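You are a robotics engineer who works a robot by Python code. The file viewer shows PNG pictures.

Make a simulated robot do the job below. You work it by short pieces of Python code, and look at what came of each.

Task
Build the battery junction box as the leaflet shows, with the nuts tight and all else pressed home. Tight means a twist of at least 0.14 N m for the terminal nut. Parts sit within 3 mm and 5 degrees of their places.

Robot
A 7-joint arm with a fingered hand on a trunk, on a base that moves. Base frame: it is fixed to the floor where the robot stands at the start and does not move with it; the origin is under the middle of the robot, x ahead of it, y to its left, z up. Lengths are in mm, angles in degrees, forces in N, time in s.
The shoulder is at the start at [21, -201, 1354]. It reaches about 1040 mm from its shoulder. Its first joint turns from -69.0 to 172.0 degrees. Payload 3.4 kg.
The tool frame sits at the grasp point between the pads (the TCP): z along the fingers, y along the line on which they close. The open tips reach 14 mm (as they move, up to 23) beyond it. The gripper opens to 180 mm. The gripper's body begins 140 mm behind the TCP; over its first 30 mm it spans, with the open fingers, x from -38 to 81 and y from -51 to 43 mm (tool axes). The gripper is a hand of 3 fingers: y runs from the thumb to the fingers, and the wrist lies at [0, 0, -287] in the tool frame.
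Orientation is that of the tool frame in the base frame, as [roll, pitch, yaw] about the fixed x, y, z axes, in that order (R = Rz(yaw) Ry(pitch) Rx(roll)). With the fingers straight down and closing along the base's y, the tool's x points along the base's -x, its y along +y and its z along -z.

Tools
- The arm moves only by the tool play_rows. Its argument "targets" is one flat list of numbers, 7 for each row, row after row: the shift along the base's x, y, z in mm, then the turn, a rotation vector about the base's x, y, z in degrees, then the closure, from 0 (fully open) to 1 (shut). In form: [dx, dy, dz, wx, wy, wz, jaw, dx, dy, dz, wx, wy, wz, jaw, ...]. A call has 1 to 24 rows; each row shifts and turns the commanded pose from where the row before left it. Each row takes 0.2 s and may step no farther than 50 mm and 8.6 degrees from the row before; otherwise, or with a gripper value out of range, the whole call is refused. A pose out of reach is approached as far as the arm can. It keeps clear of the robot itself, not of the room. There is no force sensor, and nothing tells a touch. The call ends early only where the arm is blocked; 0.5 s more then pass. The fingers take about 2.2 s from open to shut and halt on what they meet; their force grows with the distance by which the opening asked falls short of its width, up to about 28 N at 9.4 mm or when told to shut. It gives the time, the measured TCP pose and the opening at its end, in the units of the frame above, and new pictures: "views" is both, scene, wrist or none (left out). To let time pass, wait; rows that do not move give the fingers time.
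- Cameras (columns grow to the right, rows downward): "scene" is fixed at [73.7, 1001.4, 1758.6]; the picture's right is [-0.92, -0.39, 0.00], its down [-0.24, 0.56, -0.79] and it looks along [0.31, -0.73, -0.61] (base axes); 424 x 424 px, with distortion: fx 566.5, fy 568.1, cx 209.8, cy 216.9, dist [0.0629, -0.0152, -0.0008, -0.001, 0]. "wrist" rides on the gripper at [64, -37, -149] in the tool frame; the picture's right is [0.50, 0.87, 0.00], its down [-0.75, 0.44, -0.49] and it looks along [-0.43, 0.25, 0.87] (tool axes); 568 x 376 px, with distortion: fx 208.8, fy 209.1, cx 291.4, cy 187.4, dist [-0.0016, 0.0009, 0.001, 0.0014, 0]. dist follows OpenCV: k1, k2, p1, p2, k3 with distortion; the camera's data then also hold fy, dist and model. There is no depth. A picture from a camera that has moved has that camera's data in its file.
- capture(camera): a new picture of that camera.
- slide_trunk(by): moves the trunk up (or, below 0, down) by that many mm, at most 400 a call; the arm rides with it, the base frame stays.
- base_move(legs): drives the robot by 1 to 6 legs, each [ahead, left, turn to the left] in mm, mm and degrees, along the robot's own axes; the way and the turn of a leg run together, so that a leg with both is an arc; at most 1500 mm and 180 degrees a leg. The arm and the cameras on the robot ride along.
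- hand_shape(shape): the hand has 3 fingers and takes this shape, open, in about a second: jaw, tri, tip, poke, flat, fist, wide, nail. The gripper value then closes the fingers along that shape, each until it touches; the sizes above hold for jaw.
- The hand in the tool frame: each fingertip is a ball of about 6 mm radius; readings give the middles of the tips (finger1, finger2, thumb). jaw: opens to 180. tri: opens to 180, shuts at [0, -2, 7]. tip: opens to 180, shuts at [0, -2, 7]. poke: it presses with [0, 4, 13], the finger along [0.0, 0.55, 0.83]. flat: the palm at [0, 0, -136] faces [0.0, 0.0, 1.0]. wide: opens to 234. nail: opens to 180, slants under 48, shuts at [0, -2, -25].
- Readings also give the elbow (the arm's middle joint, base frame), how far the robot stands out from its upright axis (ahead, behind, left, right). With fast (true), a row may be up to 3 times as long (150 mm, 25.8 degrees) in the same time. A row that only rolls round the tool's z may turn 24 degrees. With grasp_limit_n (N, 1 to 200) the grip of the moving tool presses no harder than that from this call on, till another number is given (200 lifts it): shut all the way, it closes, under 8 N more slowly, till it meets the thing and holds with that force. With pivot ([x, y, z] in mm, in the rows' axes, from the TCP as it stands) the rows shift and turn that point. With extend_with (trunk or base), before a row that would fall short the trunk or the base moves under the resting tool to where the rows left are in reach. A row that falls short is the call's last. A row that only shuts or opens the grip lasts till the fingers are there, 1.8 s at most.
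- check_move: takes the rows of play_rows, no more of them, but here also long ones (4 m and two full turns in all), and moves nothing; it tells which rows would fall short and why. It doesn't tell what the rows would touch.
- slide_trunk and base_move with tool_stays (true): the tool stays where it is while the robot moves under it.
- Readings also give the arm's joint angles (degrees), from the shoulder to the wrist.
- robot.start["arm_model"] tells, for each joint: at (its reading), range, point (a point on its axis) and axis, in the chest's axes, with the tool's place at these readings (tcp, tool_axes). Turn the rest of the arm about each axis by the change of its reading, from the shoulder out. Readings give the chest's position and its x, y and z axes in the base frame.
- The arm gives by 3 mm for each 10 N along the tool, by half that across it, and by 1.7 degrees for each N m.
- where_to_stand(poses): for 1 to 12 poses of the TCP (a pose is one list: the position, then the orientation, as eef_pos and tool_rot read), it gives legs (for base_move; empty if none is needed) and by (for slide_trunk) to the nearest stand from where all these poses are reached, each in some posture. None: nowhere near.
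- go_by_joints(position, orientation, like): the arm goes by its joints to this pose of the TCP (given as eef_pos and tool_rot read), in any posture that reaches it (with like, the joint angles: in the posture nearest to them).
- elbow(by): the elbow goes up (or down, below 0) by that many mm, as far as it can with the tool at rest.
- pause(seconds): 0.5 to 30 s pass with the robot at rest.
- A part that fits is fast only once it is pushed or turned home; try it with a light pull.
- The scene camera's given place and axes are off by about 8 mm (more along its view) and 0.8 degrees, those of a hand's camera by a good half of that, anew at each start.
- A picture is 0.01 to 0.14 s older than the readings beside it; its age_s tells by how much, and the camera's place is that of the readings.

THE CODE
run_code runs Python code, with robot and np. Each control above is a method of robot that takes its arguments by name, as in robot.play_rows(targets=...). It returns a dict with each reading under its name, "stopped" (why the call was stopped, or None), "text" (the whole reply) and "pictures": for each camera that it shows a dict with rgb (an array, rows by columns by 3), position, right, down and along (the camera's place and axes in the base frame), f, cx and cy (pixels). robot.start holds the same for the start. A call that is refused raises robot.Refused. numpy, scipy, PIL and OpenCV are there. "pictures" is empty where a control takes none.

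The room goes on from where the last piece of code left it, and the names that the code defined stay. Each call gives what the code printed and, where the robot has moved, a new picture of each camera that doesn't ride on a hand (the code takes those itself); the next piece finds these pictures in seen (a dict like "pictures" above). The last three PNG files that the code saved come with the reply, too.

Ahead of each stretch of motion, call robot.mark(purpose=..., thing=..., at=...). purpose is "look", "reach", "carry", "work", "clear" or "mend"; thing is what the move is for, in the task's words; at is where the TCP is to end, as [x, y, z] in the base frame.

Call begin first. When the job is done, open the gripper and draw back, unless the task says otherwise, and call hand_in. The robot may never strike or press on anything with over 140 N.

Request:
begin()

```text
The code runs in /workdir/runs/start0.
time: 0.0
eef_pos: [335.0, -553.8, 1137.8]
tool_rot: [-180.0, 0.0, 179.9]
finger_gap: 180.0
shape: jaw
fingertips: [[82.4, 48.5, 7.7], [-82.9, 48.4, 6.7], [0.7, -96.4, 6.7]]
joint angles: [66.7, 103.7, -58.3, 123.0, 99.0, -94.5, -68.9]
elbow: [-34.2, -583.9, 1394.5]
trunk travel left (down, up): [-460.0, 83.0]
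robot x, y, heading: [2.2, -0.7, -0.1]
stands out: [427.0, 257.0, 238.0, 662.0]
chest position: [2.1, -8.5, 1354.3]
chest axes: [[1.0, 0.0, -0.0045], [0.0, 1.0, 0.0063], [0.0045, -0.0063, 1.0]]
at 0 s; pictures: scene
```

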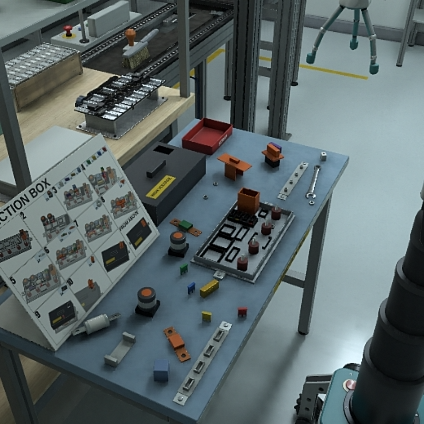

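```python
import json
from PIL import Image
s=robot.start
for k,v in s.items():
    if k!='pictures': print(k, v)
for k,v in s['pictures'].items():
    print(k,{a:b for a,b in v.items() if a!='rgb'})
r=robot.capture(camera='wrist')
print(r['text'])
w=r['pictures']['wrist']
print({a:b for a,b in w.items() if a!='rgb'})
Image.fromarray(w['rgb']).resize((568*2,376*2),Image.LANCZOS).save('w.png')
Image.fromarray(s['pictures']['scene']['rgb']).resize((424*3,424*3),Image.LANCZOS).save('s.png')
```

```text
stopped None
text time: 0.0
eef_pos: [335.0, -553.8, 1137.8]
tool_rot: [-180.0, 0.0, 179.9]
finger_gap: 180.0
shape: jaw
fingertips: [[82.4, 48.5, 7.7], [-82.9, 48.4, 6.7], [0.7, -96.4, 6.7]]
joint angles: [66.7, 103.7, -58.3, 123.0, 99.0, -94.5, -68.9]
elbow: [-34.2, -583.9, 1394.5]
trunk travel left (down, up): [-460.0, 83.0]
robot x, y, heading: [2.2, -0.7, -0.1]
stands out: [427.0, 257.0, 238.0, 662.0]
chest position: [2.1, -8.5, 1354.3]
chest axes: [[1.0, 0.0, -0.0045], [0.0, 1.0, 0.0063], [0.0045, -0.0063, 1.0]]
time 0.0
eef_pos [335.0, -553.8, 1137.8]
tool_rot [-180.0, 0.0, 179.9]
finger_gap 180.0
shape jaw
fingertips [[82.4, 48.5, 7.7], [-82.9, 48.4, 6.7], [0.7, -96.4, 6.7]]
joint angles [66.7, 103.7, -58.3, 123.0, 99.0, -94.5, -68.9]
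elbow [-34.2, -583.9, 1394.5]
trunk travel left (down, up) [-460.0, 83.0]
robot x, y, heading [2.2, -0.7, -0.1]
stands out [427.0, 257.0, 238.0, 662.0]
chest position [2.1, -8.5, 1354.3]
chest axes [[1.0, 0.0, -0.0045], [0.0, 1.0, 0.0063], [0.0045, -0.0063, 1.0]]
arm_model {'at': [66.73, 103.72, -58.33, 123.05, 98.99, -94.49, -68.87], 'range': [[-66.0, 170.0], [-23.0, 147.0], [-147.0, 147.0], [2.0, 144.0], [-164.0, 164.0], [-115.0, 115.0], [-172.0, 172.0]], 'point': [[18.7, -117.5, 1.3], [18.7, -192.4, 1.8], [-6.4, -304.5, 13.3], [-34.1, -572.4, 45.2], [82.6, -561.0, 59.5], [331.0, -535.7, 79.3], [331.3, -536.4, 24.3]], 'axis': [[0.0, -1.0, 0.0063], [-0.3942, -0.0058, -0.919], [-0.218, -0.9709, 0.0996], [-0.1332, 0.1307, 0.9824], [0.9293, 0.361, 0.078], [0.3611, -0.9324, 0.014], [0.0047, -0.0132, -0.9999]], 'slides': [False, False, False, False, False, False, False], 'tcp': [332.4, -539.5, -207.9], 'tool_axes': [[-1.0, -0.0006, -0.0047], [-0.0006, 0.9999, -0.0132], [0.0047, -0.0132, -0.9999]]}
scene {'position': array([  73.7, 1001.4, 1758.6]), 'right': array([-0.9194, -0.3934,  0.    ]), 'down': array([-0.239 ,  0.5586, -0.7943]), 'along': array([ 0.3124, -0.7302, -0.6076]), 'f': 566.5, 'cx': 209.8, 'cy': 216.9, 'fy': 568.1, 'dist': array([ 0.0629, -0.0152, -0.0008, -0.001 ,  0.    ]), 'model': 'radial', 'age_s': 0.038}
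wrist {'position': array([ 270.1, -590.4, 1286.2]), 'right': array([-5.016e-01,  8.651e-01, -2.000e-04]), 'down': array([0.7537, 0.4371, 0.4908]), 'along': array([ 0.4247,  0.2461, -0.8713]), 'f': 208.8, 'cx': 291.4, 'cy': 187.4, 'fy': 209.1, 'dist': array([-0.0016,  0.0009,  0.001 ,  0.0014,  0.    ]), 'model': 'radial', 'age_s': 0.018}
taken
{'position': array([ 270.1, -590.4, 1286.2]), 'right': array([-5.016e-01,  8.651e-01, -2.000e-04]), 'down': array([0.7537, 0.4371, 0.4908]), 'along': array([ 0.4247,  0.2461, -0.8713]), 'f': 208.8, 'cx': 291.4, 'cy': 187.4, 'fy': 209.1, 'dist': array([-0.0016,  0.0009,  0.001 ,  0.0014,  0.    ]), 'model': 'radial', 'age_s': 0.018}
at 0 s; pictures: w.png, s.png
```

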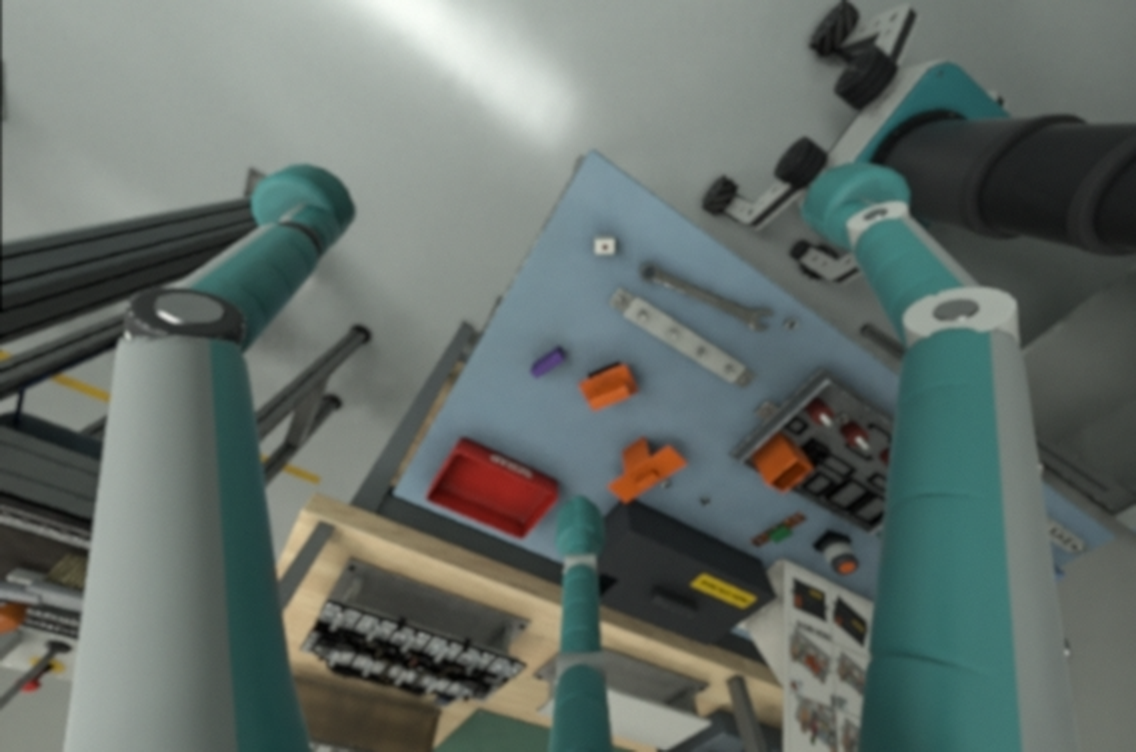

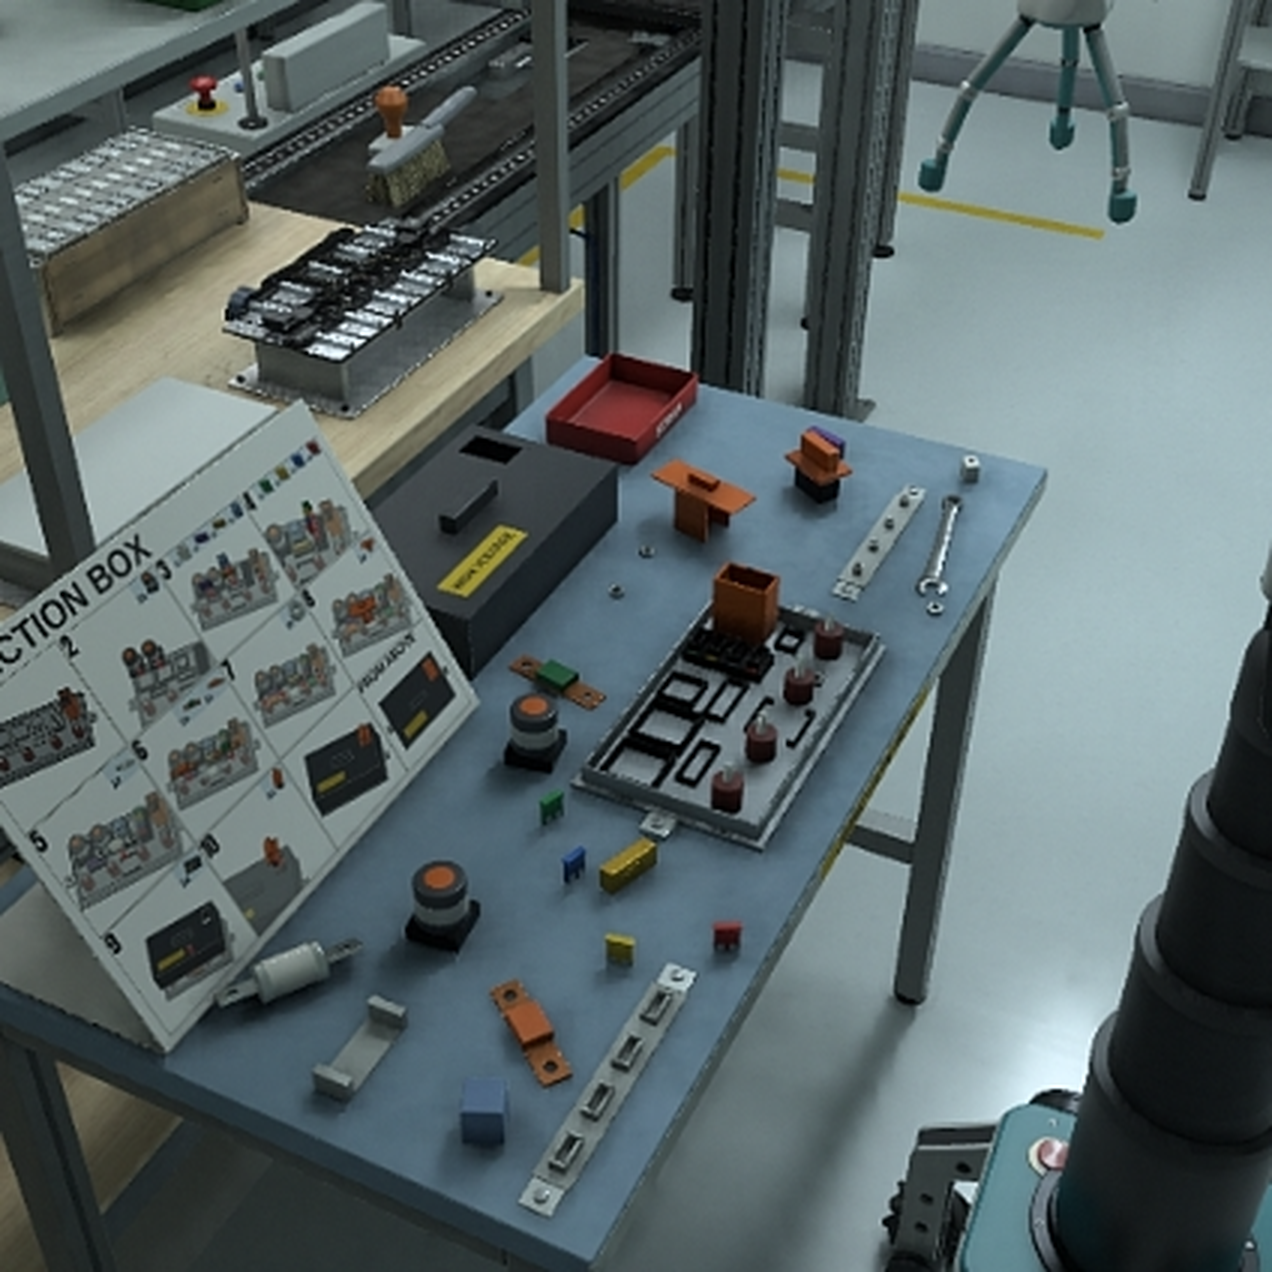

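```python
import cv2, pickle
from scipy.spatial.transform import Rotation as Rot
from PIL import ImageDraw
np.set_printoptions(precision=1, suppress=True, linewidth=160)
def K_(c): return np.array([[c['f'],0,c['cx']],[0,c['fy'],c['cy']],[0,0,1.]])
def Rc(c): return np.array([c['right'],c['down'],c['along']],float)
def ray(c,u,v):
    p=cv2.undistortPoints(np.array([[[u,v]]],float),K_(c),np.array(c['dist'],float))[0,0]
    d=Rc(c).T@np.array([p[0],p[1],1]); return d/np.linalg.norm(d)
def onz(c,u,v,z):
    d=ray(c,u,v); o=np.array(c['position'],float); return o+d*(z-o[2])/d[2]
def proj(c,P):
    P=np.atleast_2d(np.array(P,float)); X=(P-c['position'])@Rc(c).T
    uv,_=cv2.projectPoints(X,np.zeros(3),np.zeros(3),K_(c),np.array(c['dist'],float))
    return uv[:,0,:]
def tri(obs):
    A=np.zeros((3,3));b=np.zeros(3)
    for c,u,v in obs:
        d=ray(c,u,v);M=np.eye(3)-np.outer(d,d);A+=M;b+=M@np.array(c['position'])
    P=np.linalg.solve(A,b)
    res=[np.linalg.norm(np.cross(P-c['position'],ray(c,u,v))) for c,u,v in obs]
    return P,np.array(res)
def crop(c,x0,y0,x1,y1,s,name,grid=0):
    im=Image.fromarray(c['rgb'][y0:y1,x0:x1]).resize(((x1-x0)*s,(y1-y0)*s),Image.BICUBIC)
    if grid:
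        d=ImageDraw.Draw(im)
        for x in range((x0//grid+1)*grid,x1,grid):
            d.line([((x-x0+.5)*s,0),((x-x0+.5)*s,8)],fill=(255,255,0)); d.text(((x-x0+.5)*s+2,8),str(x),fill=(255,255,0))
        for y in range((y0//grid+1)*grid,y1,grid):
            d.line([(0,(y-y0+.5)*s),(8,(y-y0+.5)*s)],fill=(255,255,0)); d.text((10,(y-y0+.5)*s-5),str(y),fill=(255,255,0))
    im.save(name)
S0=s['pictures']['scene'];W0=w
f3=lambda x,y:((x+.5)/3-.5,(y+.5)/3-.5); f2=lambda x,y:((x+.5)/2-.5,(y+.5)/2-.5)
for n,a,b in [('corner',(1047,470),(593,150)),('nutsq',(970,461),(604,246)),('nut1',(935,607),(790,323)),('nut2',(616,591),(704,501)),('far corner',(590,357),(395,493)),('cornerL',(597,1262),(1112,538))]:
    print(n,tri([(S0,*f3(*a)),(W0,*f2(*b))]))
crop(S0,0,125,170,355,6,'a.png')
crop(S0,160,130,340,300,7,'b.png',10)
crop(S0,60,250,260,424,6,'c.png',10)
```

```text
corner (array([ 274.2, -578.1,  825.3]), array([1.5, 1.5]))
nutsq (array([ 344.1, -524.5,  848.9]), array([2.7, 2.7]))
nut1 (array([ 313.9, -287.5,  830.5]), array([3.5, 3.5]))
nut2 (array([ 595.4, -192.9,  829.3]), array([4.9, 4.9]))
far corner (array([ 809.7, -604.3,  831.7]), array([2.8, 2.8]))
cornerL (array([330.7, 446.9, 816.1]), array([2.6, 2.6]))
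at 0 s; pictures: a.png, b.png, c.png
```

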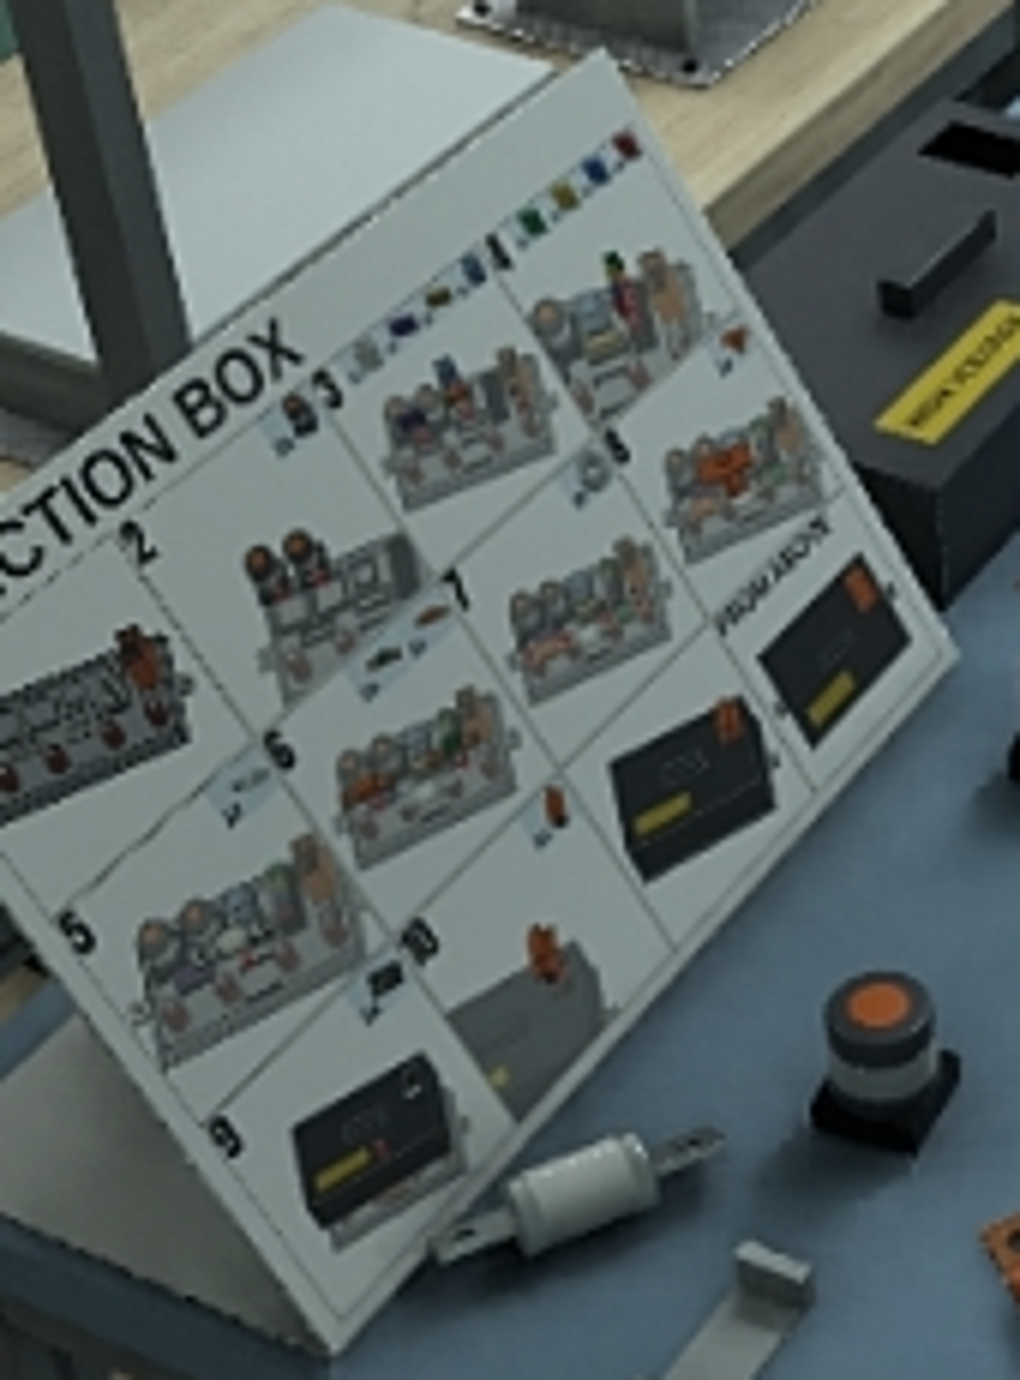

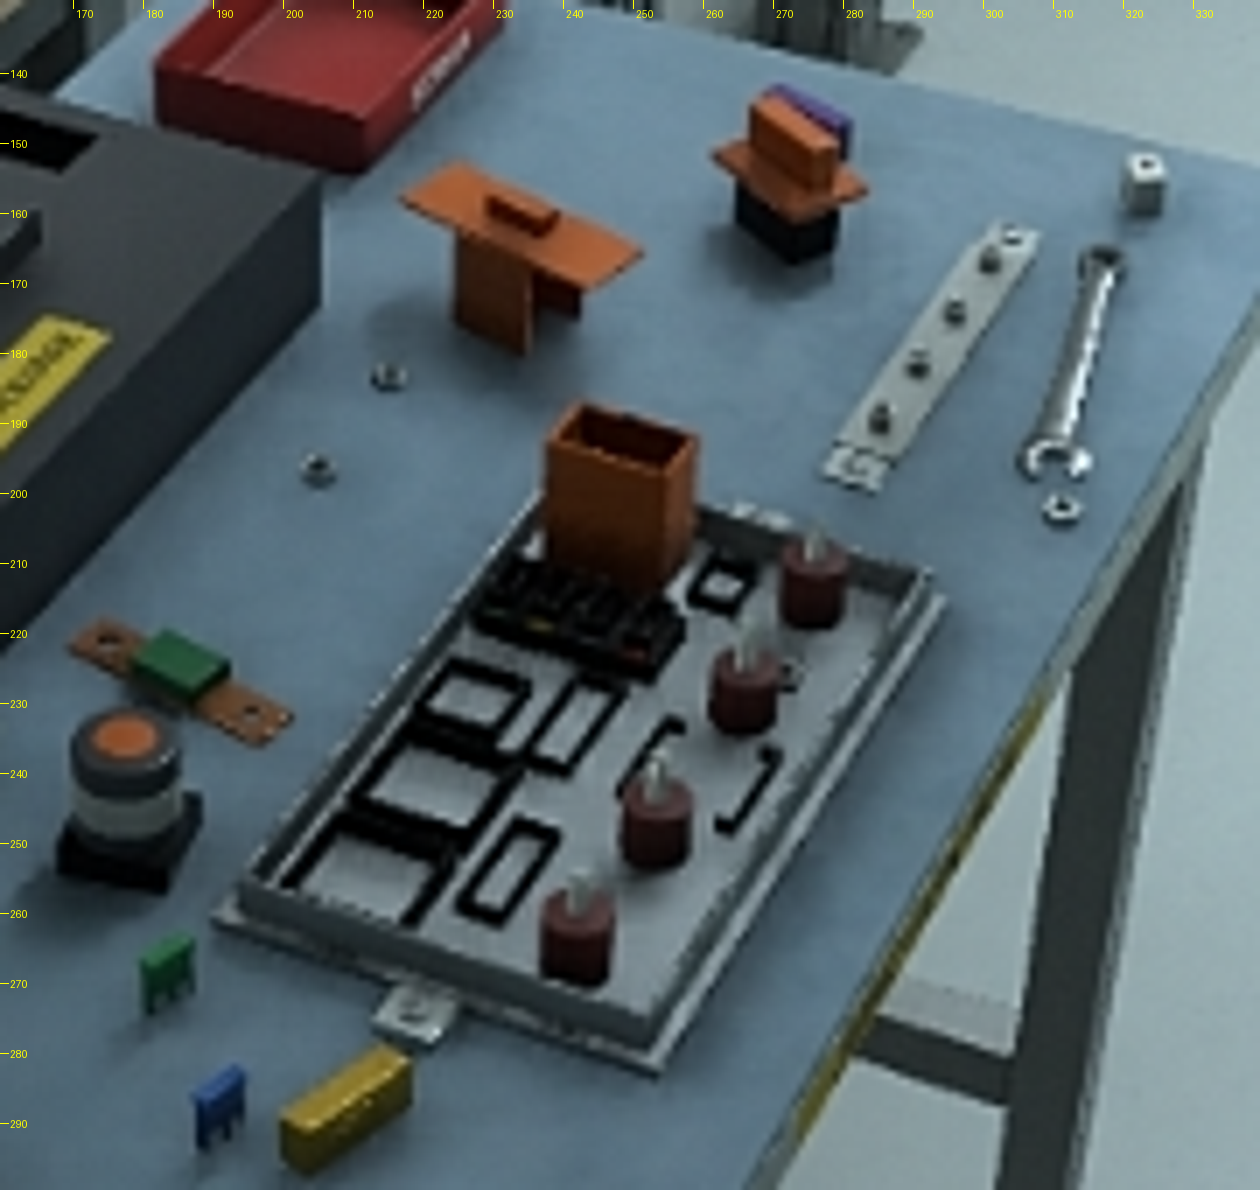

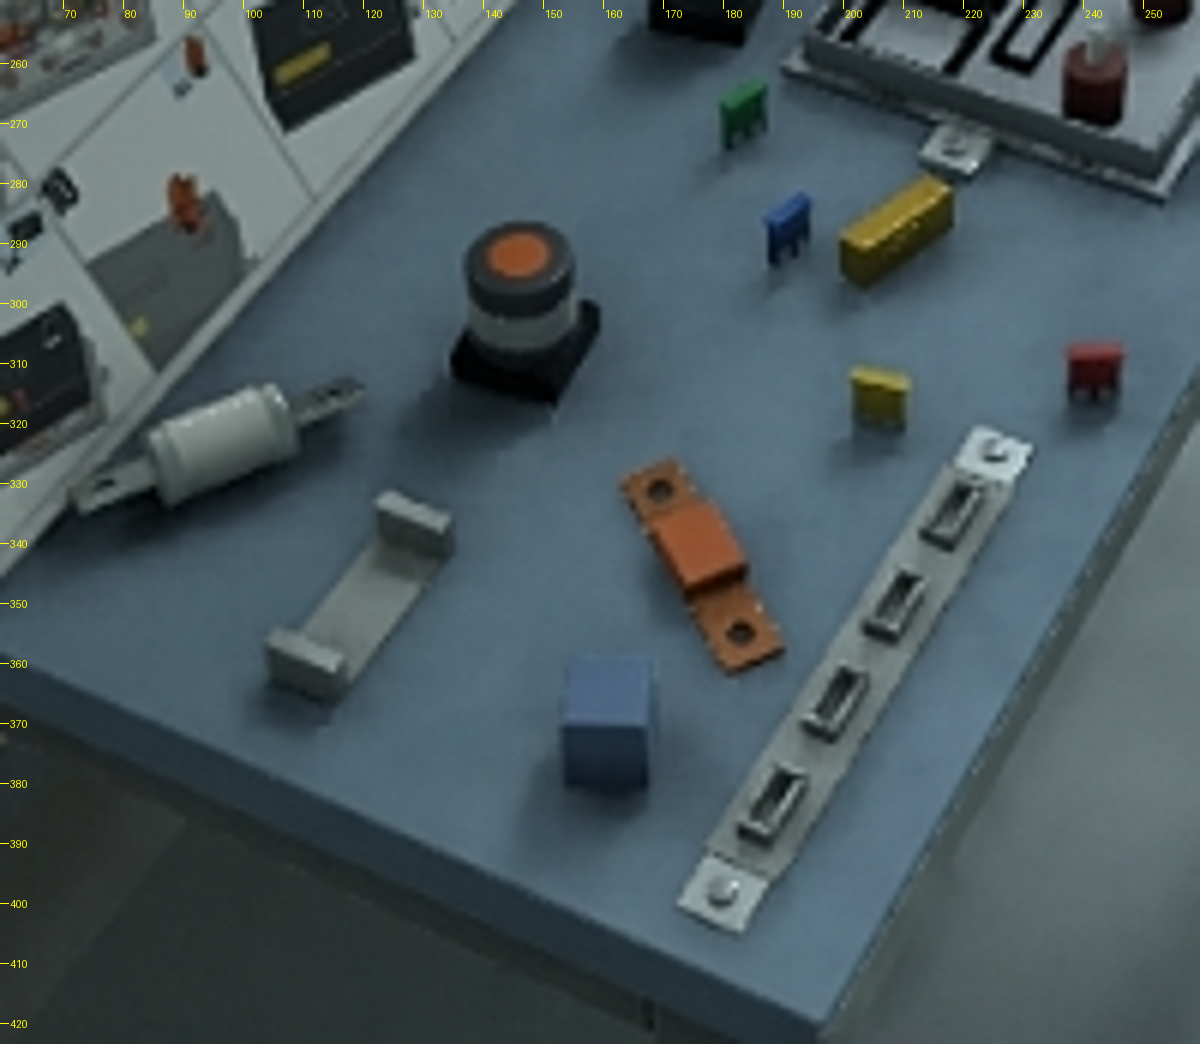

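```python
def ortho(c,x0,x1,y0,y1,z,s,name=None,grid=50):
    # image: up = +x, left = +y
    H=int((x1-x0)*s);Wd=int((y1-y0)*s)
    xs=x1-(np.arange(H)+.5)/s; ys=y1-(np.arange(Wd)+.5)/s
    X,Y=np.meshgrid(xs,ys,indexing='ij')
    P=np.stack([X.ravel(),Y.ravel(),np.full(X.size,z)],1)
    Xc=(P-c['position'])@Rc(c).T
    x=Xc[:,0]/Xc[:,2];y=Xc[:,1]/Xc[:,2];k1,k2,p1,p2,k3=c['dist'];r2=x*x+y*y
    rad=1+k1*r2+k2*r2*r2
    u=c['f']*(x*rad+2*p1*x*y+p2*(r2+2*x*x))+c['cx'];v=c['fy']*(y*rad+p1*(r2+2*y*y)+2*p2*x*y)+c['cy']
    u[Xc[:,2]<1]=-10
    im=cv2.remap(c['rgb'],u.reshape(H,Wd).astype('f4'),v.reshape(H,Wd).astype('f4'),cv2.INTER_CUBIC)
    if name:
        I=Image.fromarray(im);d=ImageDraw.Draw(I)
        if grid:
            gx=range(int(np.ceil(x0/grid)*grid),int(x1)+1,grid);gy=range(int(np.ceil(y0/grid)*grid),int(y1)+1,grid)
            for X_ in gx:
                d.text((2,(x1-X_)*s-5),str(X_),fill=(255,255,0))
                for Y_ in gy:
                    px,py=(y1-Y_)*s,(x1-X_)*s
                    d.line([(px-2,py),(px+2,py)],fill=(255,255,0));d.line([(px,py-2),(px,py+2)],fill=(255,255,0))
            for Y_ in gy: d.text(((y1-Y_)*s-8,2),str(Y_),fill=(255,255,0))
        I.save(name)
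    return im
ortho(S0,230,900,-650,500,825,1.25,'a.png')
# leaflet corners
BL=onz(S0,*f3(165,1050),826);BR=onz(S0,*f3(480,705),826);print(BL,BR,np.linalg.norm(BL-BR))
ex=(BR-BL)/np.linalg.norm(BR-BL)
d=ray(S0,*f3(303,402));o=S0['position'];t=((BR-o)@ex)/(d@ex);TR=o+t*d;print(TR,np.linalg.norm(TR-BR))
TL=BL+TR-BR
src=proj(S0,[TL,TR,BR,BL]).astype('f4')
Wd=1400;H=int(1400*np.linalg.norm(TR-BR)/np.linalg.norm(BL-BR))
M=cv2.getPerspectiveTransform(src,np.array([[0,0],[Wd,0],[Wd,H],[0,H]],'f4'))
Image.fromarray(cv2.warpPerspective(S0['rgb'],M,(Wd,H),flags=cv2.INTER_CUBIC)).save('b.png')
```

```text
[670.4 419.8 826. ] [643.2   1.7 826. ] 419.038909876362
[ 791.5   -8.  1084.4] 298.08928634609487
at 0 s; pictures: a.png, b.png
```

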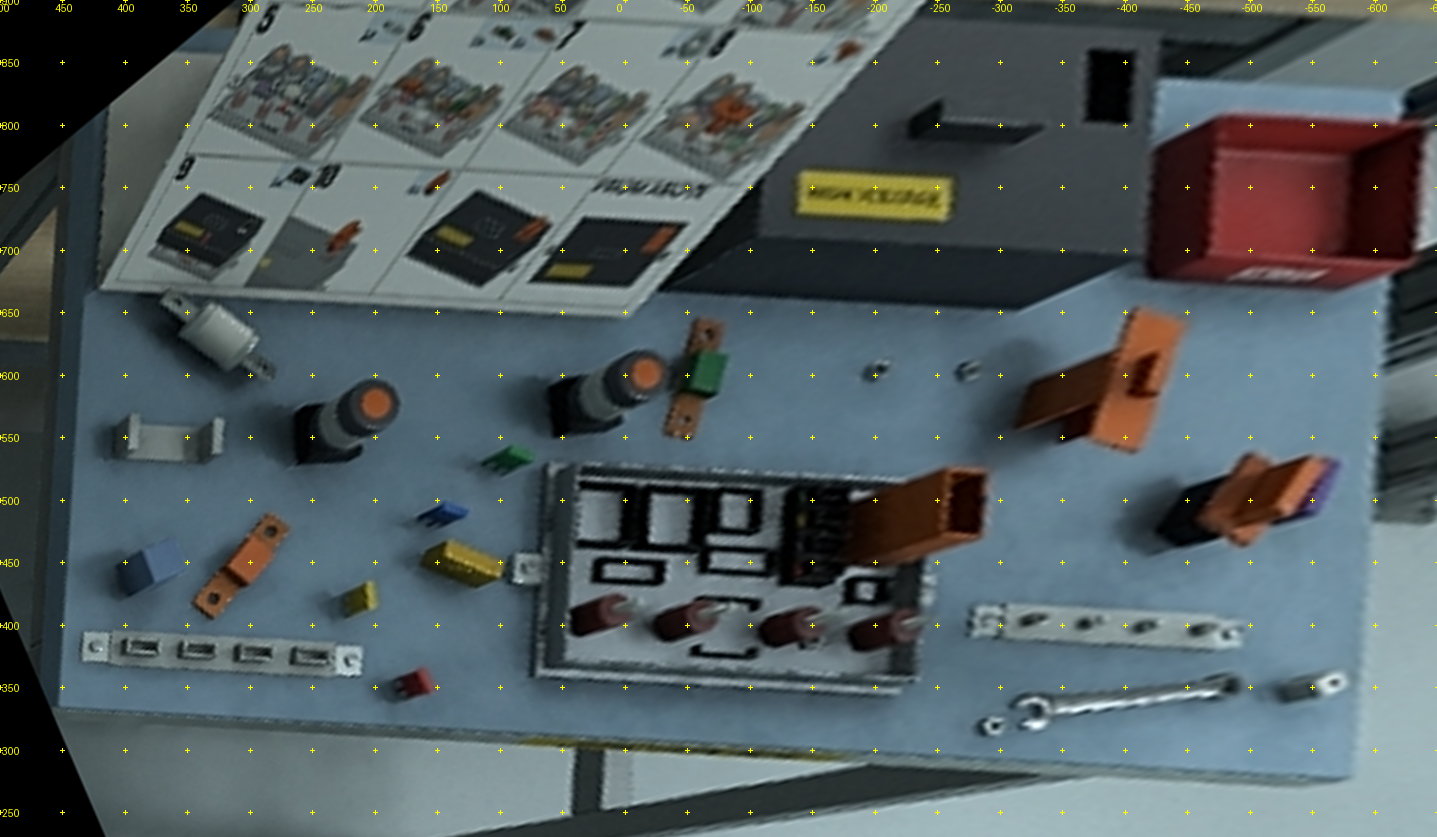

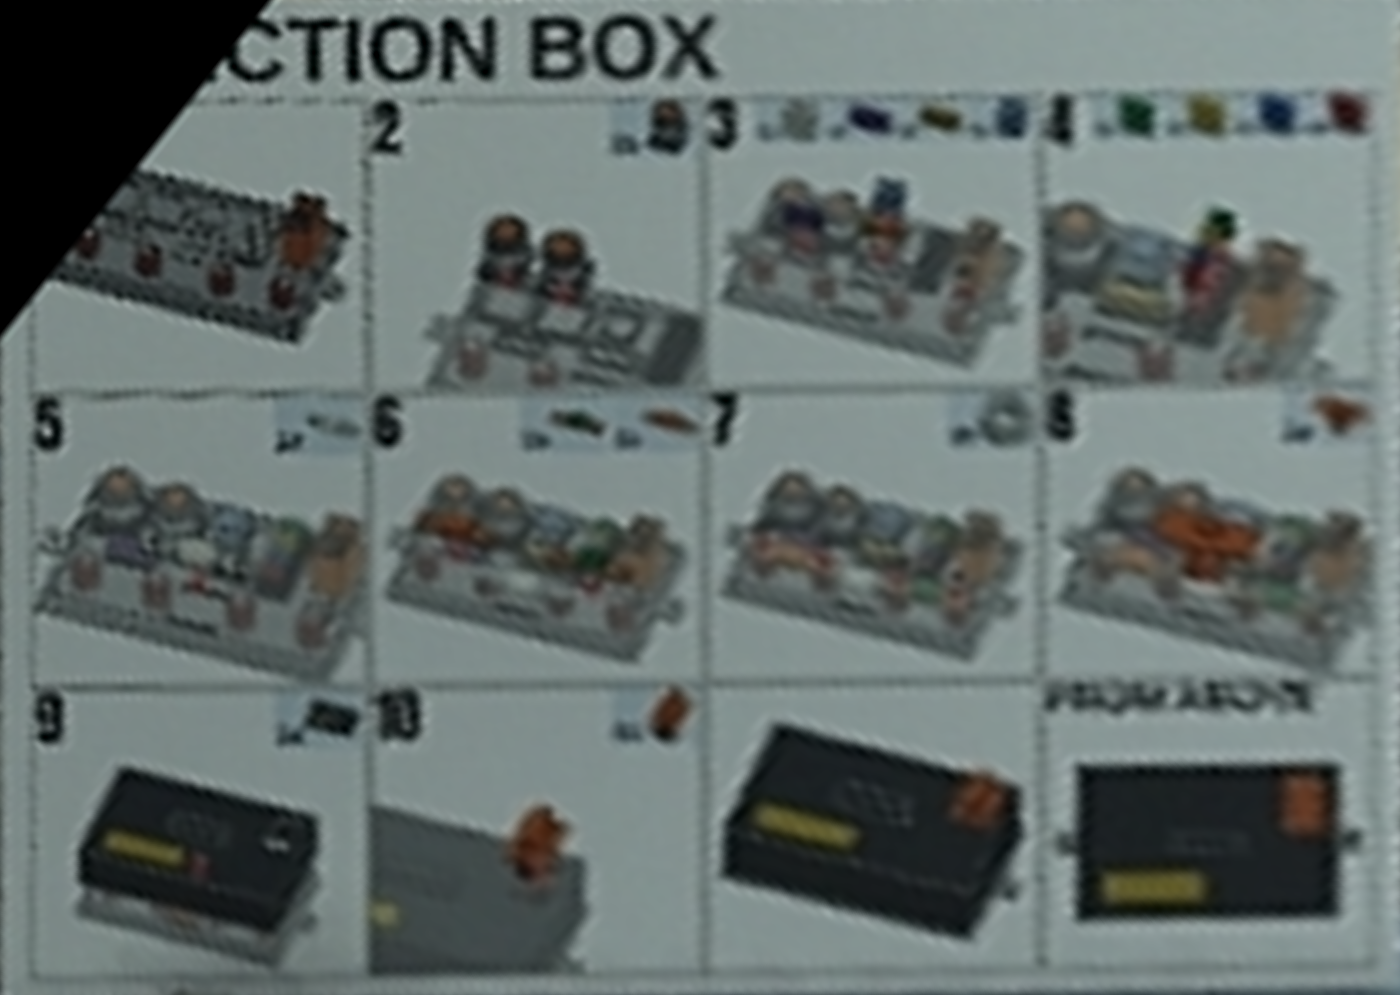

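```python
def D(yaw): return [180,0,yaw]
poses=[[440,385,845]+D(180),[630,320,840]+D(180),[560,240,870]+D(180),[500,-500,840]+D(180),[344,-524,840]+D(180),[735,-180,910]+D(180),[314,-290,830]+D(180),[400,-80,870]+D(180),[735,-180,1030]+D(180),[630,320,950]+D(180)]
r=robot.where_to_stand(poses=poses);print(r['text'])
for p in poses:
    d=np.array(p[:3])-np.array(s['eef_pos'])
    r=robot.check_move(targets=list(d)+[0,0,0,0]);print(p,r['text'])
```

```text
legs: [[150.0, 150.0, 0.0]]
by: -100.0
[440, 385, 845, 180, 0, 180] would fall short: row 1 (row 1: joint 4, 6 at its end (1 is at the shoulder); short by 693.0 mm and 0.0 degrees; no clear posture reaches the last pose from here; it does with the base 71.0 mm ahead and 71.0 to the left; it does with the tool turned by [15.0, 0.0, 0.0] degrees about the base axes; with extend_with the robot looks for a place from which the rows are in reach)
fingertips at the last pose, as now bent (base frame): [[356.0, 434.0, 838.0], [522.0, 434.0, 838.0], [439.0, 290.0, 838.0]]
[630, 320, 840, 180, 0, 180] would fall short: row 1 (row 1: joint 2 at its end (1 is at the shoulder); short by 96.0 mm and 0.0 degrees; no clear posture reaches the last pose from here; it does with the base 71.0 mm ahead and 71.0 to the left and the trunk moved by -150.0; with extend_with the robot looks for a place from which the rows are in reach)
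fingertips at the last pose, as now bent (base frame): [[546.0, 369.0, 833.0], [712.0, 369.0, 833.0], [629.0, 225.0, 833.0]]
[560, 240, 870, 180, 0, 180] every row is in reach
fingertips at the last pose, as now bent (base frame): [[476.0, 289.0, 863.0], [642.0, 289.0, 863.0], [559.0, 145.0, 863.0]]
[500, -500, 840, 180, 0, 180] every row is in reach
fingertips at the last pose, as now bent (base frame): [[416.0, -451.0, 833.0], [582.0, -451.0, 833.0], [499.0, -595.0, 833.0]]
[344, -524, 840, 180, 0, 180] every row is in reach
fingertips at the last pose, as now bent (base frame): [[260.0, -475.0, 833.0], [426.0, -475.0, 833.0], [343.0, -619.0, 833.0]]
[735, -180, 910, 180, 0, 180] every row is in reach
fingertips at the last pose, as now bent (base frame): [[651.0, -131.0, 903.0], [817.0, -131.0, 903.0], [734.0, -275.0, 903.0]]
[314, -290, 830, 180, 0, 180] every row is in reach
fingertips at the last pose, as now bent (base frame): [[230.0, -241.0, 823.0], [396.0, -241.0, 823.0], [313.0, -385.0, 823.0]]
[400, -80, 870, 180, 0, 180] every row is in reach
fingertips at the last pose, as now bent (base frame): [[316.0, -31.0, 863.0], [482.0, -31.0, 863.0], [399.0, -175.0, 863.0]]
[735, -180, 1030, 180, 0, 180] every row is in reach
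fingertips at the last pose, as now bent (base frame): [[651.0, -131.0, 1023.0], [817.0, -131.0, 1023.0], [734.0, -275.0, 1023.0]]
[630, 320, 950, 180, 0, 180] would fall short: row 1 (row 1: joint 2 at its end (1 is at the shoulder); short by 75.0 mm and 0.0 degrees; no clear posture reaches the last pose from here; it does with the base 71.0 mm ahead and 71.0 to the left and the trunk moved by -150.0; it does with the tool turned by [21.0, -21.0, 0.0] degrees about the base axes; with extend_with the robot looks for a place from which the rows are in reach)
fingertips at the last pose, as now bent (base frame): [[546.0, 369.0, 943.0], [712.0, 369.0, 943.0], [629.0, 225.0, 943.0]]
at 0 s; pictures: scene
```

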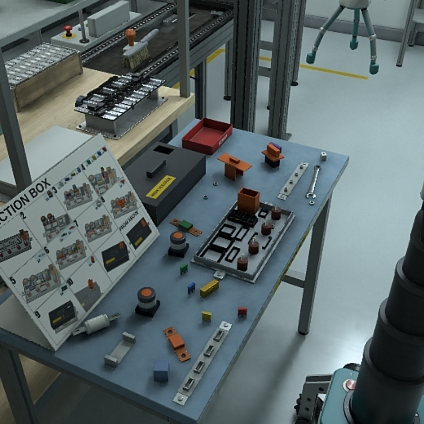

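```python
from scipy.optimize import least_squares
am=s['arm_model'];q0=np.array(am['at']);PT=np.array(am['point']);AX=np.array(am['axis']);AX/=np.linalg.norm(AX,axis=1)[:,None];RG=np.array(am['range'])
def fk(q,chest):
    R=np.eye(3);t=np.zeros(3);pts=[]
    for i in range(7):
        pts.append(R@PT[i]+t)
        Ri=Rot.from_rotvec(AX[i]*np.radians(q[i]-q0[i])).as_matrix()
        t=t+R@(PT[i]-Ri@PT[i]);R=R@Ri
    return R@np.array(am['tcp'])+t+chest,R@np.array(am['tool_axes']).T,np.array(pts)+chest
def RPY(r): return Rot.from_euler('xyz',r,degrees=True).as_matrix()
def ik(p,R,chest,qi=None):
    qi=q0 if qi is None else qi
    mid=RG.mean(1);hw=(RG[:,1]-RG[:,0])/2
    def f(q):
        P,Rq,_=fk(q,chest)
        return np.r_[(P-p),np.degrees(Rot.from_matrix(Rq@R.T).as_rotvec())*5,((q-mid)/hw)**3*1.0]
    r=least_squares(f,np.clip(qi,RG[:,0]+1,RG[:,1]-1),bounds=(RG[:,0],RG[:,1]))
    return r.x,np.linalg.norm(r.fun[:6])
pts={'blue':[440,385,845],'fuse':[630,320,840],'cont':[560,240,870],'purple':[500,-500,840],'cube':[344,-524,840],'lid':[735,-180,910],'nut':[314,-290,830],'base':[400,-80,870],'baseup':[400,-80,1000],'lidup':[735,-180,1030]}
for ch in ([60,200,1254],[60,260,1254],[60,260,1300],[100,220,1254]):
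    print(ch)
    for n,p in pts.items():
        q,e=ik(np.array(p),RPY([180,0,180]),np.array(ch));print('  ',n,q.round(0),round(e,1),fk(q,np.array(ch))[2][3].round(0))
```

```text
[60, 200, 1254]
   blue [  83.    2. -103.  109.   79.  -80.   19.] 0.0 [ 461.   24. 1203.]
   fuse [ 81.   6. -97.  82.  82. -80. -12.] 0.0 [ 459.   -0. 1192.]
   cont [  86.   21. -101.  108.   83.  -79.   -2.] 0.0 [ 447. -104. 1228.]
   purple [ 55.  79. -68.  74.  88. -77. -96.] 0.0 [ 167. -366. 1211.]
   cube [  35.  102.  -67.   93.  100.  -58. -100.] 0.0 [  60. -374. 1308.]
   lid [ 85.  45. -91.  70.  89. -84. -65.] 0.0 [ 373. -241. 1232.]
   nut [ 24. 110. -66. 135.  74. -48. -54.] 0.0 [  47. -363. 1360.]
   base [   6.   53.  -15.  144.   61. -115.  -35.] 1.7 [ 135. -294. 1021.]
   baseup [ 149.   71. -147.  144.  102.  -77.  -27.] 14.5 [ 175. -350. 1366.]
   lidup [100.  45. -98.  70.  97. -92. -65.] 0.0 [ 371. -239. 1304.]
[60, 260, 1254]
   blue [  84.   11. -104.  118.   77.  -79.   19.] 0.0 [ 459.   25. 1208.]
   fuse [ 82.  14. -98.  90.  82. -80. -13.] 0.0 [ 455.    3. 1196.]
   cont [  86.   30. -100.  113.   82.  -80.   -6.] 0.0 [ 427.  -97. 1225.]
   purple [  60.   74.  -70.   56.   89.  -78. -109.] 0.0 [ 203. -293. 1199.]
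   cube [  34.   97.  -64.   78.  103.  -63. -111.] 0.0 [  80. -318. 1281.]
   lid [ 84.  46. -90.  63.  89. -85. -73.] 0.0 [ 368. -187. 1229.]
   nut [ 27. 111. -69. 127.  82. -47. -67.] 0.0 [  39. -301. 1362.]
   base [ 43.  86. -62. 142.  73. -80. -34.] 0.0 [ 125. -315. 1229.]
   baseup [ 82.  89. -76. 144.  96. -94. -35.] 0.7 [ 119. -316. 1261.]
   lidup [ 99.  46. -97.  62.  96. -92. -74.] 0.0 [ 367. -186. 1298.]
[60, 260, 1300]
   blue [  77.   11. -105.  115.   71.  -80.   17.] 0.0 [ 450.   24. 1206.]
   fuse [ 76.  13. -97.  87.  77. -79. -15.] 0.0 [ 448.    9. 1204.]
   cont [  79.   29. -100.  110.   76.  -79.   -7.] 0.0 [ 422.  -94. 1232.]
   purple [  54.   70.  -66.   51.   88.  -75. -111.] 0.0 [ 216. -284. 1221.]
   cube [  25.   93.  -59.   74.  104.  -59. -112.] 0.0 [  96. -318. 1306.]
   lid [ 79.  45. -86.  60.  86. -82. -74.] 0.0 [ 370. -180. 1248.]
   nut [ 17. 107. -66. 124.  76. -41. -63.] 0.0 [  67. -308. 1390.]
   base [ 37.  84. -65. 139.  66. -76. -33.] 0.0 [ 132. -312. 1257.]
   baseup [ 69.  89. -72. 144.  88. -88. -35.] 1.6 [ 119. -316. 1299.]
   lidup [ 93.  46. -94.  64.  93. -90. -73.] 0.0 [ 366. -189. 1318.]
[100, 220, 1254]
   blue [  84.    4. -105.  118.   77.  -79.   25.] 0.0 [ 501.   29. 1205.]
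   fuse [ 82.  11. -99.  94.  81. -79.  -6.] 0.0 [ 498.  -17. 1197.]
   cont [  86.   26. -102.  117.   81.  -79.    3.] 0.0 [ 478. -112. 1228.]
   purple [ 43.  84. -59.  77.  90. -74. -98.] 0.0 [ 176. -353. 1222.]
   cube [  40.  105.  -75.   92.  103.  -57. -105.] 0.0 [  79. -352. 1317.]
   lid [ 85.  53. -91.  80.  88. -84. -62.] 0.0 [ 377. -259. 1234.]
   nut [ 26. 116. -74. 136.  72. -42. -58.] 0.0 [  66. -332. 1386.]
   base [  -3.   53.   -6.  144.   64. -115.  -40.] 24.5 [ 141. -280. 1023.]
   baseup [ 152.   81. -147.  144.  104.  -87.  -32.] 36.8 [ 180. -349. 1317.]
   lidup [101.  52. -98.  80.  97. -92. -62.] 0.0 [ 375. -257. 1303.]
at 0 s; pictures: none, as the robot has not moved
```

```python
pts['base2']=[390,-10,870];pts['base3']=[390,-200,870];pts['base2up']=[390,-10,960]
for ch in ([2,180,1300],[2,220,1300],[2,200,1354],[2,200,1254]):
    print(ch)
    for n,p in pts.items():
        q,e=ik(np.array(p),RPY([180,0,180]),np.array(ch));print('  ',n,q.round(0),round(e,1),fk(q,np.array(ch))[2][3].round(0))
```

```text
[2, 180, 1300]
   blue [  75.   -1. -101.   94.   75.  -80.    8.] 0.0 [ 391.   26. 1200.]
   fuse [ 74.  -5. -93.  57.  78. -80. -27.] 0.0 [ 386.   52. 1196.]
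   cont [ 80.  15. -98.  92.  80. -79. -12.] 0.0 [ 394.  -81. 1230.]
   purple [ 58.  68. -71.  62.  85. -75. -97.] 0.0 [ 173. -358. 1222.]
   cube [ 18.  92. -48.  87.  94. -60. -95.] 0.0 [  44. -398. 1301.]
   lid [ 79.  28. -84.  42.  84. -83. -76.] 0.0 [ 369. -167. 1241.]
   nut [ 11.  98. -51. 128.  70. -54. -50.] 0.0 [  36. -397. 1333.]
   base [ 61.  69. -85. 133.  67. -81. -24.] 0.0 [ 171. -360. 1225.]
   baseup [ 89.  72. -92. 139.  88. -88. -23.] 0.0 [ 171. -368. 1300.]
   lidup [ 92.  31. -92.  47.  92. -90. -74.] 0.0 [ 366. -184. 1314.]
   base2 [ 67.  60. -92. 136.  66. -83. -13.] 0.0 [ 221. -331. 1216.]
   base3 [ 45.  82. -68. 129.  71. -76. -42.] 0.0 [  89. -389. 1253.]
   base2up [ 85.  62. -96. 141.  81. -85. -11.] 0.0 [ 227. -338. 1283.]
[2, 220, 1300]
   blue [  76.    5. -102.  100.   74.  -80.    8.] 0.0 [ 394.   27. 1205.]
   fuse [ 75.   2. -94.  65.  78. -80. -25.] 0.0 [ 392.   48. 1198.]
   cont [ 80.  20. -98.  95.  79. -79. -13.] 0.0 [ 386.  -76. 1231.]
   purple [  60.   63.  -70.   47.   85.  -76. -108.] 0.0 [ 201. -302. 1214.]
   cube [  17.   88.  -43.   77.   95.  -64. -103.] 0.0 [  53. -356. 1279.]
   lid [ 79.  26. -82.  31.  82. -84. -85.] 0.0 [ 375. -112. 1241.]
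   nut [ 13.  99. -53. 123.  75. -52. -57.] 0.0 [  31. -356. 1344.]
   base [ 57.  73. -81. 132.  68. -80. -30.] 0.0 [ 142. -332. 1232.]
   baseup [ 85.  77. -87. 137.  88. -89. -30.] 0.0 [ 139. -340. 1295.]
   lidup [ 91.  30. -90.  40.  90. -91. -81.] 0.0 [ 369. -140. 1310.]
   base2 [ 63.  66. -88. 136.  66. -82. -19.] 0.0 [ 188. -311. 1220.]
   base3 [ 39.  85. -62. 125.  73. -74. -48.] 0.0 [  73. -353. 1264.]
   base2up [ 82.  68. -92. 141.  81. -86. -17.] 0.0 [ 191. -318. 1279.]
[2, 200, 1354]
   blue [  68.    1. -101.   92.   67.  -80.    5.] 0.0 [ 376.   30. 1206.]
   fuse [ 68.  -5. -91.  53.  72. -77. -30.] 0.0 [ 375.   69. 1214.]
   cont [ 73.  16. -97.  89.  73. -78. -14.] 0.0 [ 380.  -71. 1239.]
   purple [  54.   60.  -66.   47.   84.  -72. -106.] 0.0 [ 204. -312. 1240.]
   cube [  14.   84.  -44.   77.   91.  -60. -100.] 0.0 [  58. -373. 1304.]
   lid [ 77.  19. -88.  21.  88. -78. -89.] 0.4 [ 385.  -90. 1274.]
   nut [ 10.  92. -54. 120.  66. -51. -53.] 0.0 [  41. -378. 1349.]
   base [ 50.  68. -81. 128.  61. -77. -28.] 0.0 [ 156. -339. 1252.]
   baseup [ 75.  74. -87. 137.  79. -85. -26.] 0.0 [ 155. -353. 1324.]
   lidup [ 86.  31. -88.  43.  88. -87. -77.] 0.0 [ 367. -161. 1334.]
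   base2 [ 55.  61. -88. 131.  58. -80. -17.] 0.0 [ 198. -314. 1235.]
   base3 [ 36.  80. -66. 123.  66. -71. -45.] 0.0 [  89. -366. 1288.]
   base2up [ 72.  64. -92. 138.  71. -84. -15.] 0.0 [ 207. -326. 1297.]
[2, 200, 1254]
   blue [  83.    2. -101.  100.   81.  -80.   10.] 0.0 [ 402.   25. 1200.]
   fuse [ 80.   0. -94.  65.  83. -81. -24.] 0.0 [ 399.   39. 1184.]
   cont [ 86.  18. -99.  96.  85. -80. -11.] 0.0 [ 395.  -83. 1223.]
   purple [  65.   69.  -75.   60.   87.  -79. -100.] 0.0 [ 174. -342. 1197.]
   cube [ 21.  95. -47.  86.  97. -65. -99.] 0.0 [  39. -378. 1273.]
   lid [ 84.  30. -87.  42.  87. -86. -78.] 0.0 [ 368. -158. 1222.]
   nut [ 17. 103. -52. 129.  78. -55. -56.] 0.0 [  21. -372. 1325.]
   base [ 68.  73. -85. 136.  74. -83. -27.] 0.0 [ 156. -351. 1208.]
   baseup [ 97.  74. -92. 138.  95. -92. -26.] 0.0 [ 154. -354. 1274.]
   lidup [ 96.  30. -93.  42.  94. -94. -78.] 0.0 [ 368. -157. 1292.]
   base2 [ 74.  65. -92. 139.  73. -84. -15.] 0.0 [ 207. -326. 1204.]
   base3 [ 48.  86. -64. 130.  78. -79. -46.] 0.0 [  73. -374. 1230.]
   base2up [ 93.  66. -96. 142.  89. -87. -14.] 0.0 [ 208. -330. 1266.]
at 0 s; pictures: none, as the robot has not moved
```

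```python
LOG=[]
def st(r):
    global cur
    cur=r
    print('t',r['time'],'pos',r['eef_pos'],'rot',r['tool_rot'],'gap',r['finger_gap'],'stop',r['stopped'],'q',r['joint angles'])
    print('   tips',r['fingertips'])
def snap(tag,r=None):
    if r is None or 'wrist' not in r['pictures']: r2=robot.capture(camera='wrist');c=r2['pictures']['wrist']
    else: c=r['pictures']['wrist']
    c=dict(c);c['tag']=tag;c['eef']=np.array(cur['eef_pos']);c['rot']=np.array(cur['tool_rot']);c['tips']=np.array(cur['fingertips']);c['shape']=cur['shape']
    LOG.append(c);print('pic',len(LOG)-1,tag,c['position']);return c
def show(c,name='w.png',s=2): Image.fromarray(c['rgb']).resize((c['rgb'].shape[1]*s,c['rgb'].shape[0]*s),Image.BICUBIC).save(name)
cur=s
W0=snap('start')
robot.mark(purpose='look',thing='leaflet',at=[335,-346,1068])
r=robot.base_move(legs=[[0,208,0]]);st(r);print(r['text']);snap('base')
r=robot.slide_trunk(by=-70);st(r);print(r['text']);c=snap('trunk');show(c)
```

```text
pic 0 start [ 270.1 -590.4 1286.2]
t 1.8 pos [335.5, -354.1, 1132.7] rot [179.7, -0.1, -179.8] gap 180.0 stop None q [66.5, 103.9, -58.8, 122.1, 99.0, -94.1, -69.9]
   tips [[82.4, 48.5, 7.7], [-82.9, 48.4, 6.7], [0.7, -96.4, 6.7]]
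time: 1.8
eef_pos: [335.5, -354.1, 1132.7]
tool_rot: [179.7, -0.1, -179.8]
finger_gap: 180.0
shape: jaw
fingertips: [[82.4, 48.5, 7.7], [-82.9, 48.4, 6.7], [0.7, -96.4, 6.7]]
joint angles: [66.5, 103.9, -58.8, 122.1, 99.0, -94.1, -69.9]
elbow: [-30.7, -373.8, 1397.4]
trunk travel left (down, up): [-460.0, 83.0]
robot x, y, heading: [0.4, 208.0, 0.2]
stands out: [427.0, 265.0, 261.0, 664.0]
chest position: [2.1, 194.3, 1354.0]
chest axes: [[1.0, 0.0042, -0.0046], [-0.0042, 1.0, 0.0075], [0.0047, -0.0075, 1.0]]
pic 1 base [ 271.9 -393.7 1282.2]
t 3.4 pos [335.8, -349.3, 1067.0] rot [179.9, 0.0, -179.7] gap 180.0 stop None q [44.7, 109.9, -42.0, 123.1, 103.5, -85.1, -71.1]
   tips [[82.4, 48.5, 7.7], [-82.9, 48.4, 6.7], [0.7, -96.4, 6.7]]
time: 3.4
eef_pos: [335.8, -349.3, 1067.0]
tool_rot: [179.9, 0.0, -179.7]
finger_gap: 180.0
shape: jaw
fingertips: [[82.4, 48.5, 7.7], [-82.9, 48.4, 6.7], [0.7, -96.4, 6.7]]
joint angles: [44.7, 109.9, -42.0, 123.1, 103.5, -85.1, -71.1]
elbow: [-31.3, -367.5, 1375.9]
trunk travel left (down, up): [-390.0, 153.0]
robot x, y, heading: [0.5, 208.3, 0.2]
stands out: [426.0, 265.0, 261.0, 660.0]
chest position: [6.5, 197.5, 1283.6]
chest axes: [[0.9998, 0.0043, -0.019], [-0.0042, 1.0, 0.0063], [0.019, -0.0062, 0.9998]]
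pic 2 trunk [ 272.2 -386.4 1216.8]
at 3 s; pictures: scene, w.png
```

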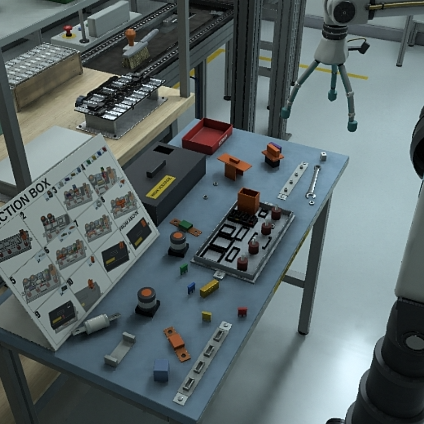

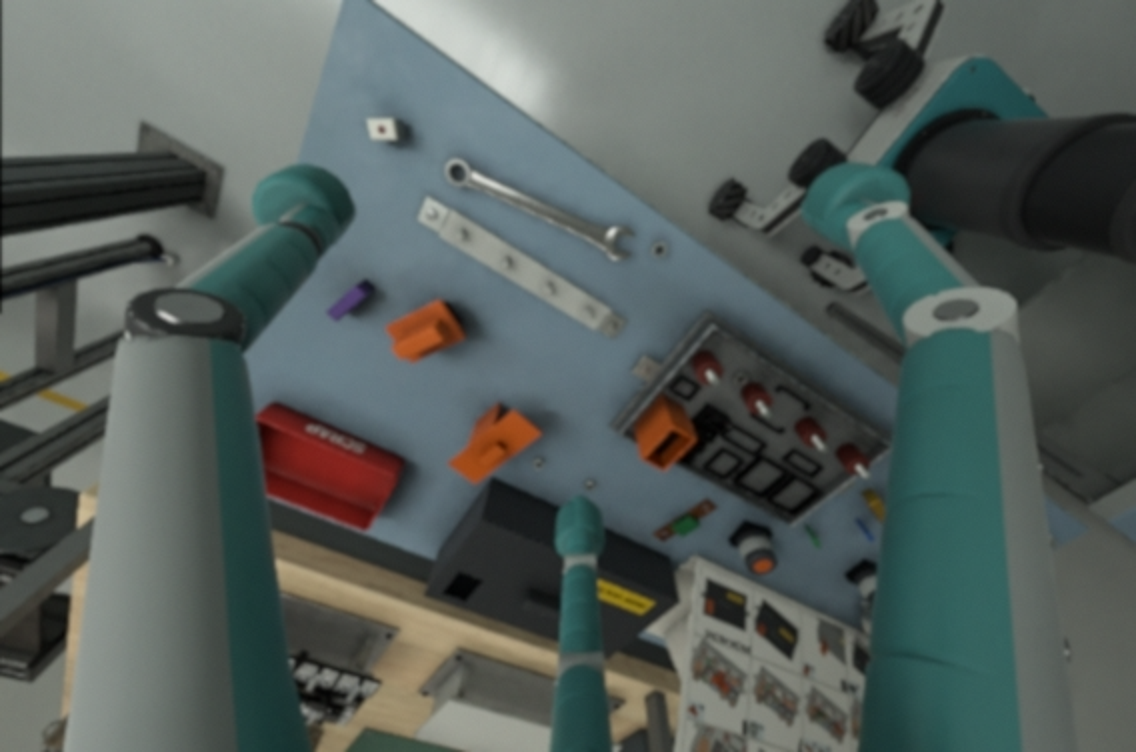

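```python
from scipy.spatial.transform import Slerp
def Rz(a): return Rot.from_euler('z',a,degrees=True).as_matrix()
def Rv(v): return Rot.from_rotvec(np.array(v,float),degrees=True).as_matrix()
def Dn(yaw): return RPY([180,0,yaw])
JAW=0.0
def curpose(): return np.array(cur['eef_pos'],float),RPY(cur['tool_rot'])
def mkrows(wps,start=None,j0=None):
    # wps: (pos,R or None,jaw or None,step mm)
    p,R=curpose() if start is None else start
    j=JAW if j0 is None else j0;rows=[]
    for wp in wps:
        P=np.array(wp[0],float);R2=R if wp[1] is None else wp[1];j2=j if wp[2] is None else wp[2];stp=wp[3] if len(wp)>3 else 45
        rv=Rot.from_matrix(R2@R.T).as_rotvec(degrees=True)
        n=int(max(1,np.ceil(np.linalg.norm(P-p)/stp-1e-6),np.ceil(np.linalg.norm(rv)/8.3)))
        for i in range(n): rows.append(list((P-p)/n)+list(rv/n)+[j+(j2-j)*(i+1)/n])
        p,R,j=P,R2,j2
    return rows
def play(rows,views=None,**kw):
    global JAW
    for i in range(0,len(rows),24):
        part=rows[i:i+24];a=dict(targets=[float(x) for r_ in part for x in r_],**kw)
        if views and i+24>=len(rows): a['views']=views
        r=robot.play_rows(**a);JAW=part[-1][6];st(r)
        if r['stopped']: print(r['text']);break
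    return r
def go(wps,views=None,**kw): return play(mkrows(wps),views,**kw)
def chk(wps):
    rows=mkrows(wps);r=robot.check_move(targets=[float(x) for r_ in rows[:24] for x in r_]);print(len(rows),r['text'])
robot.mark(purpose='look',thing='leaflet',at=[450,-150,970])
r=go([([450,-150,970],Dn(165),0)],'wrist');c=snap('over base R',r);show(c)
ortho(c,330,680,-330,130,828,3,'a.png',50);
```

```text
t 5.2 pos [451.1, -150.1, 968.2] rot [-179.6, -0.2, 165.1] gap 180.0 stop None q [43.1, 68.6, -39.1, 127.1, 79.9, -103.8, -24.8]
   tips [[82.4, 48.5, 7.7], [-82.9, 48.4, 6.7], [0.7, -96.4, 6.7]]
pic 3 over base R [ 380.1 -168.3 1118.3]
at 5 s; pictures: scene, w.png, a.png
```

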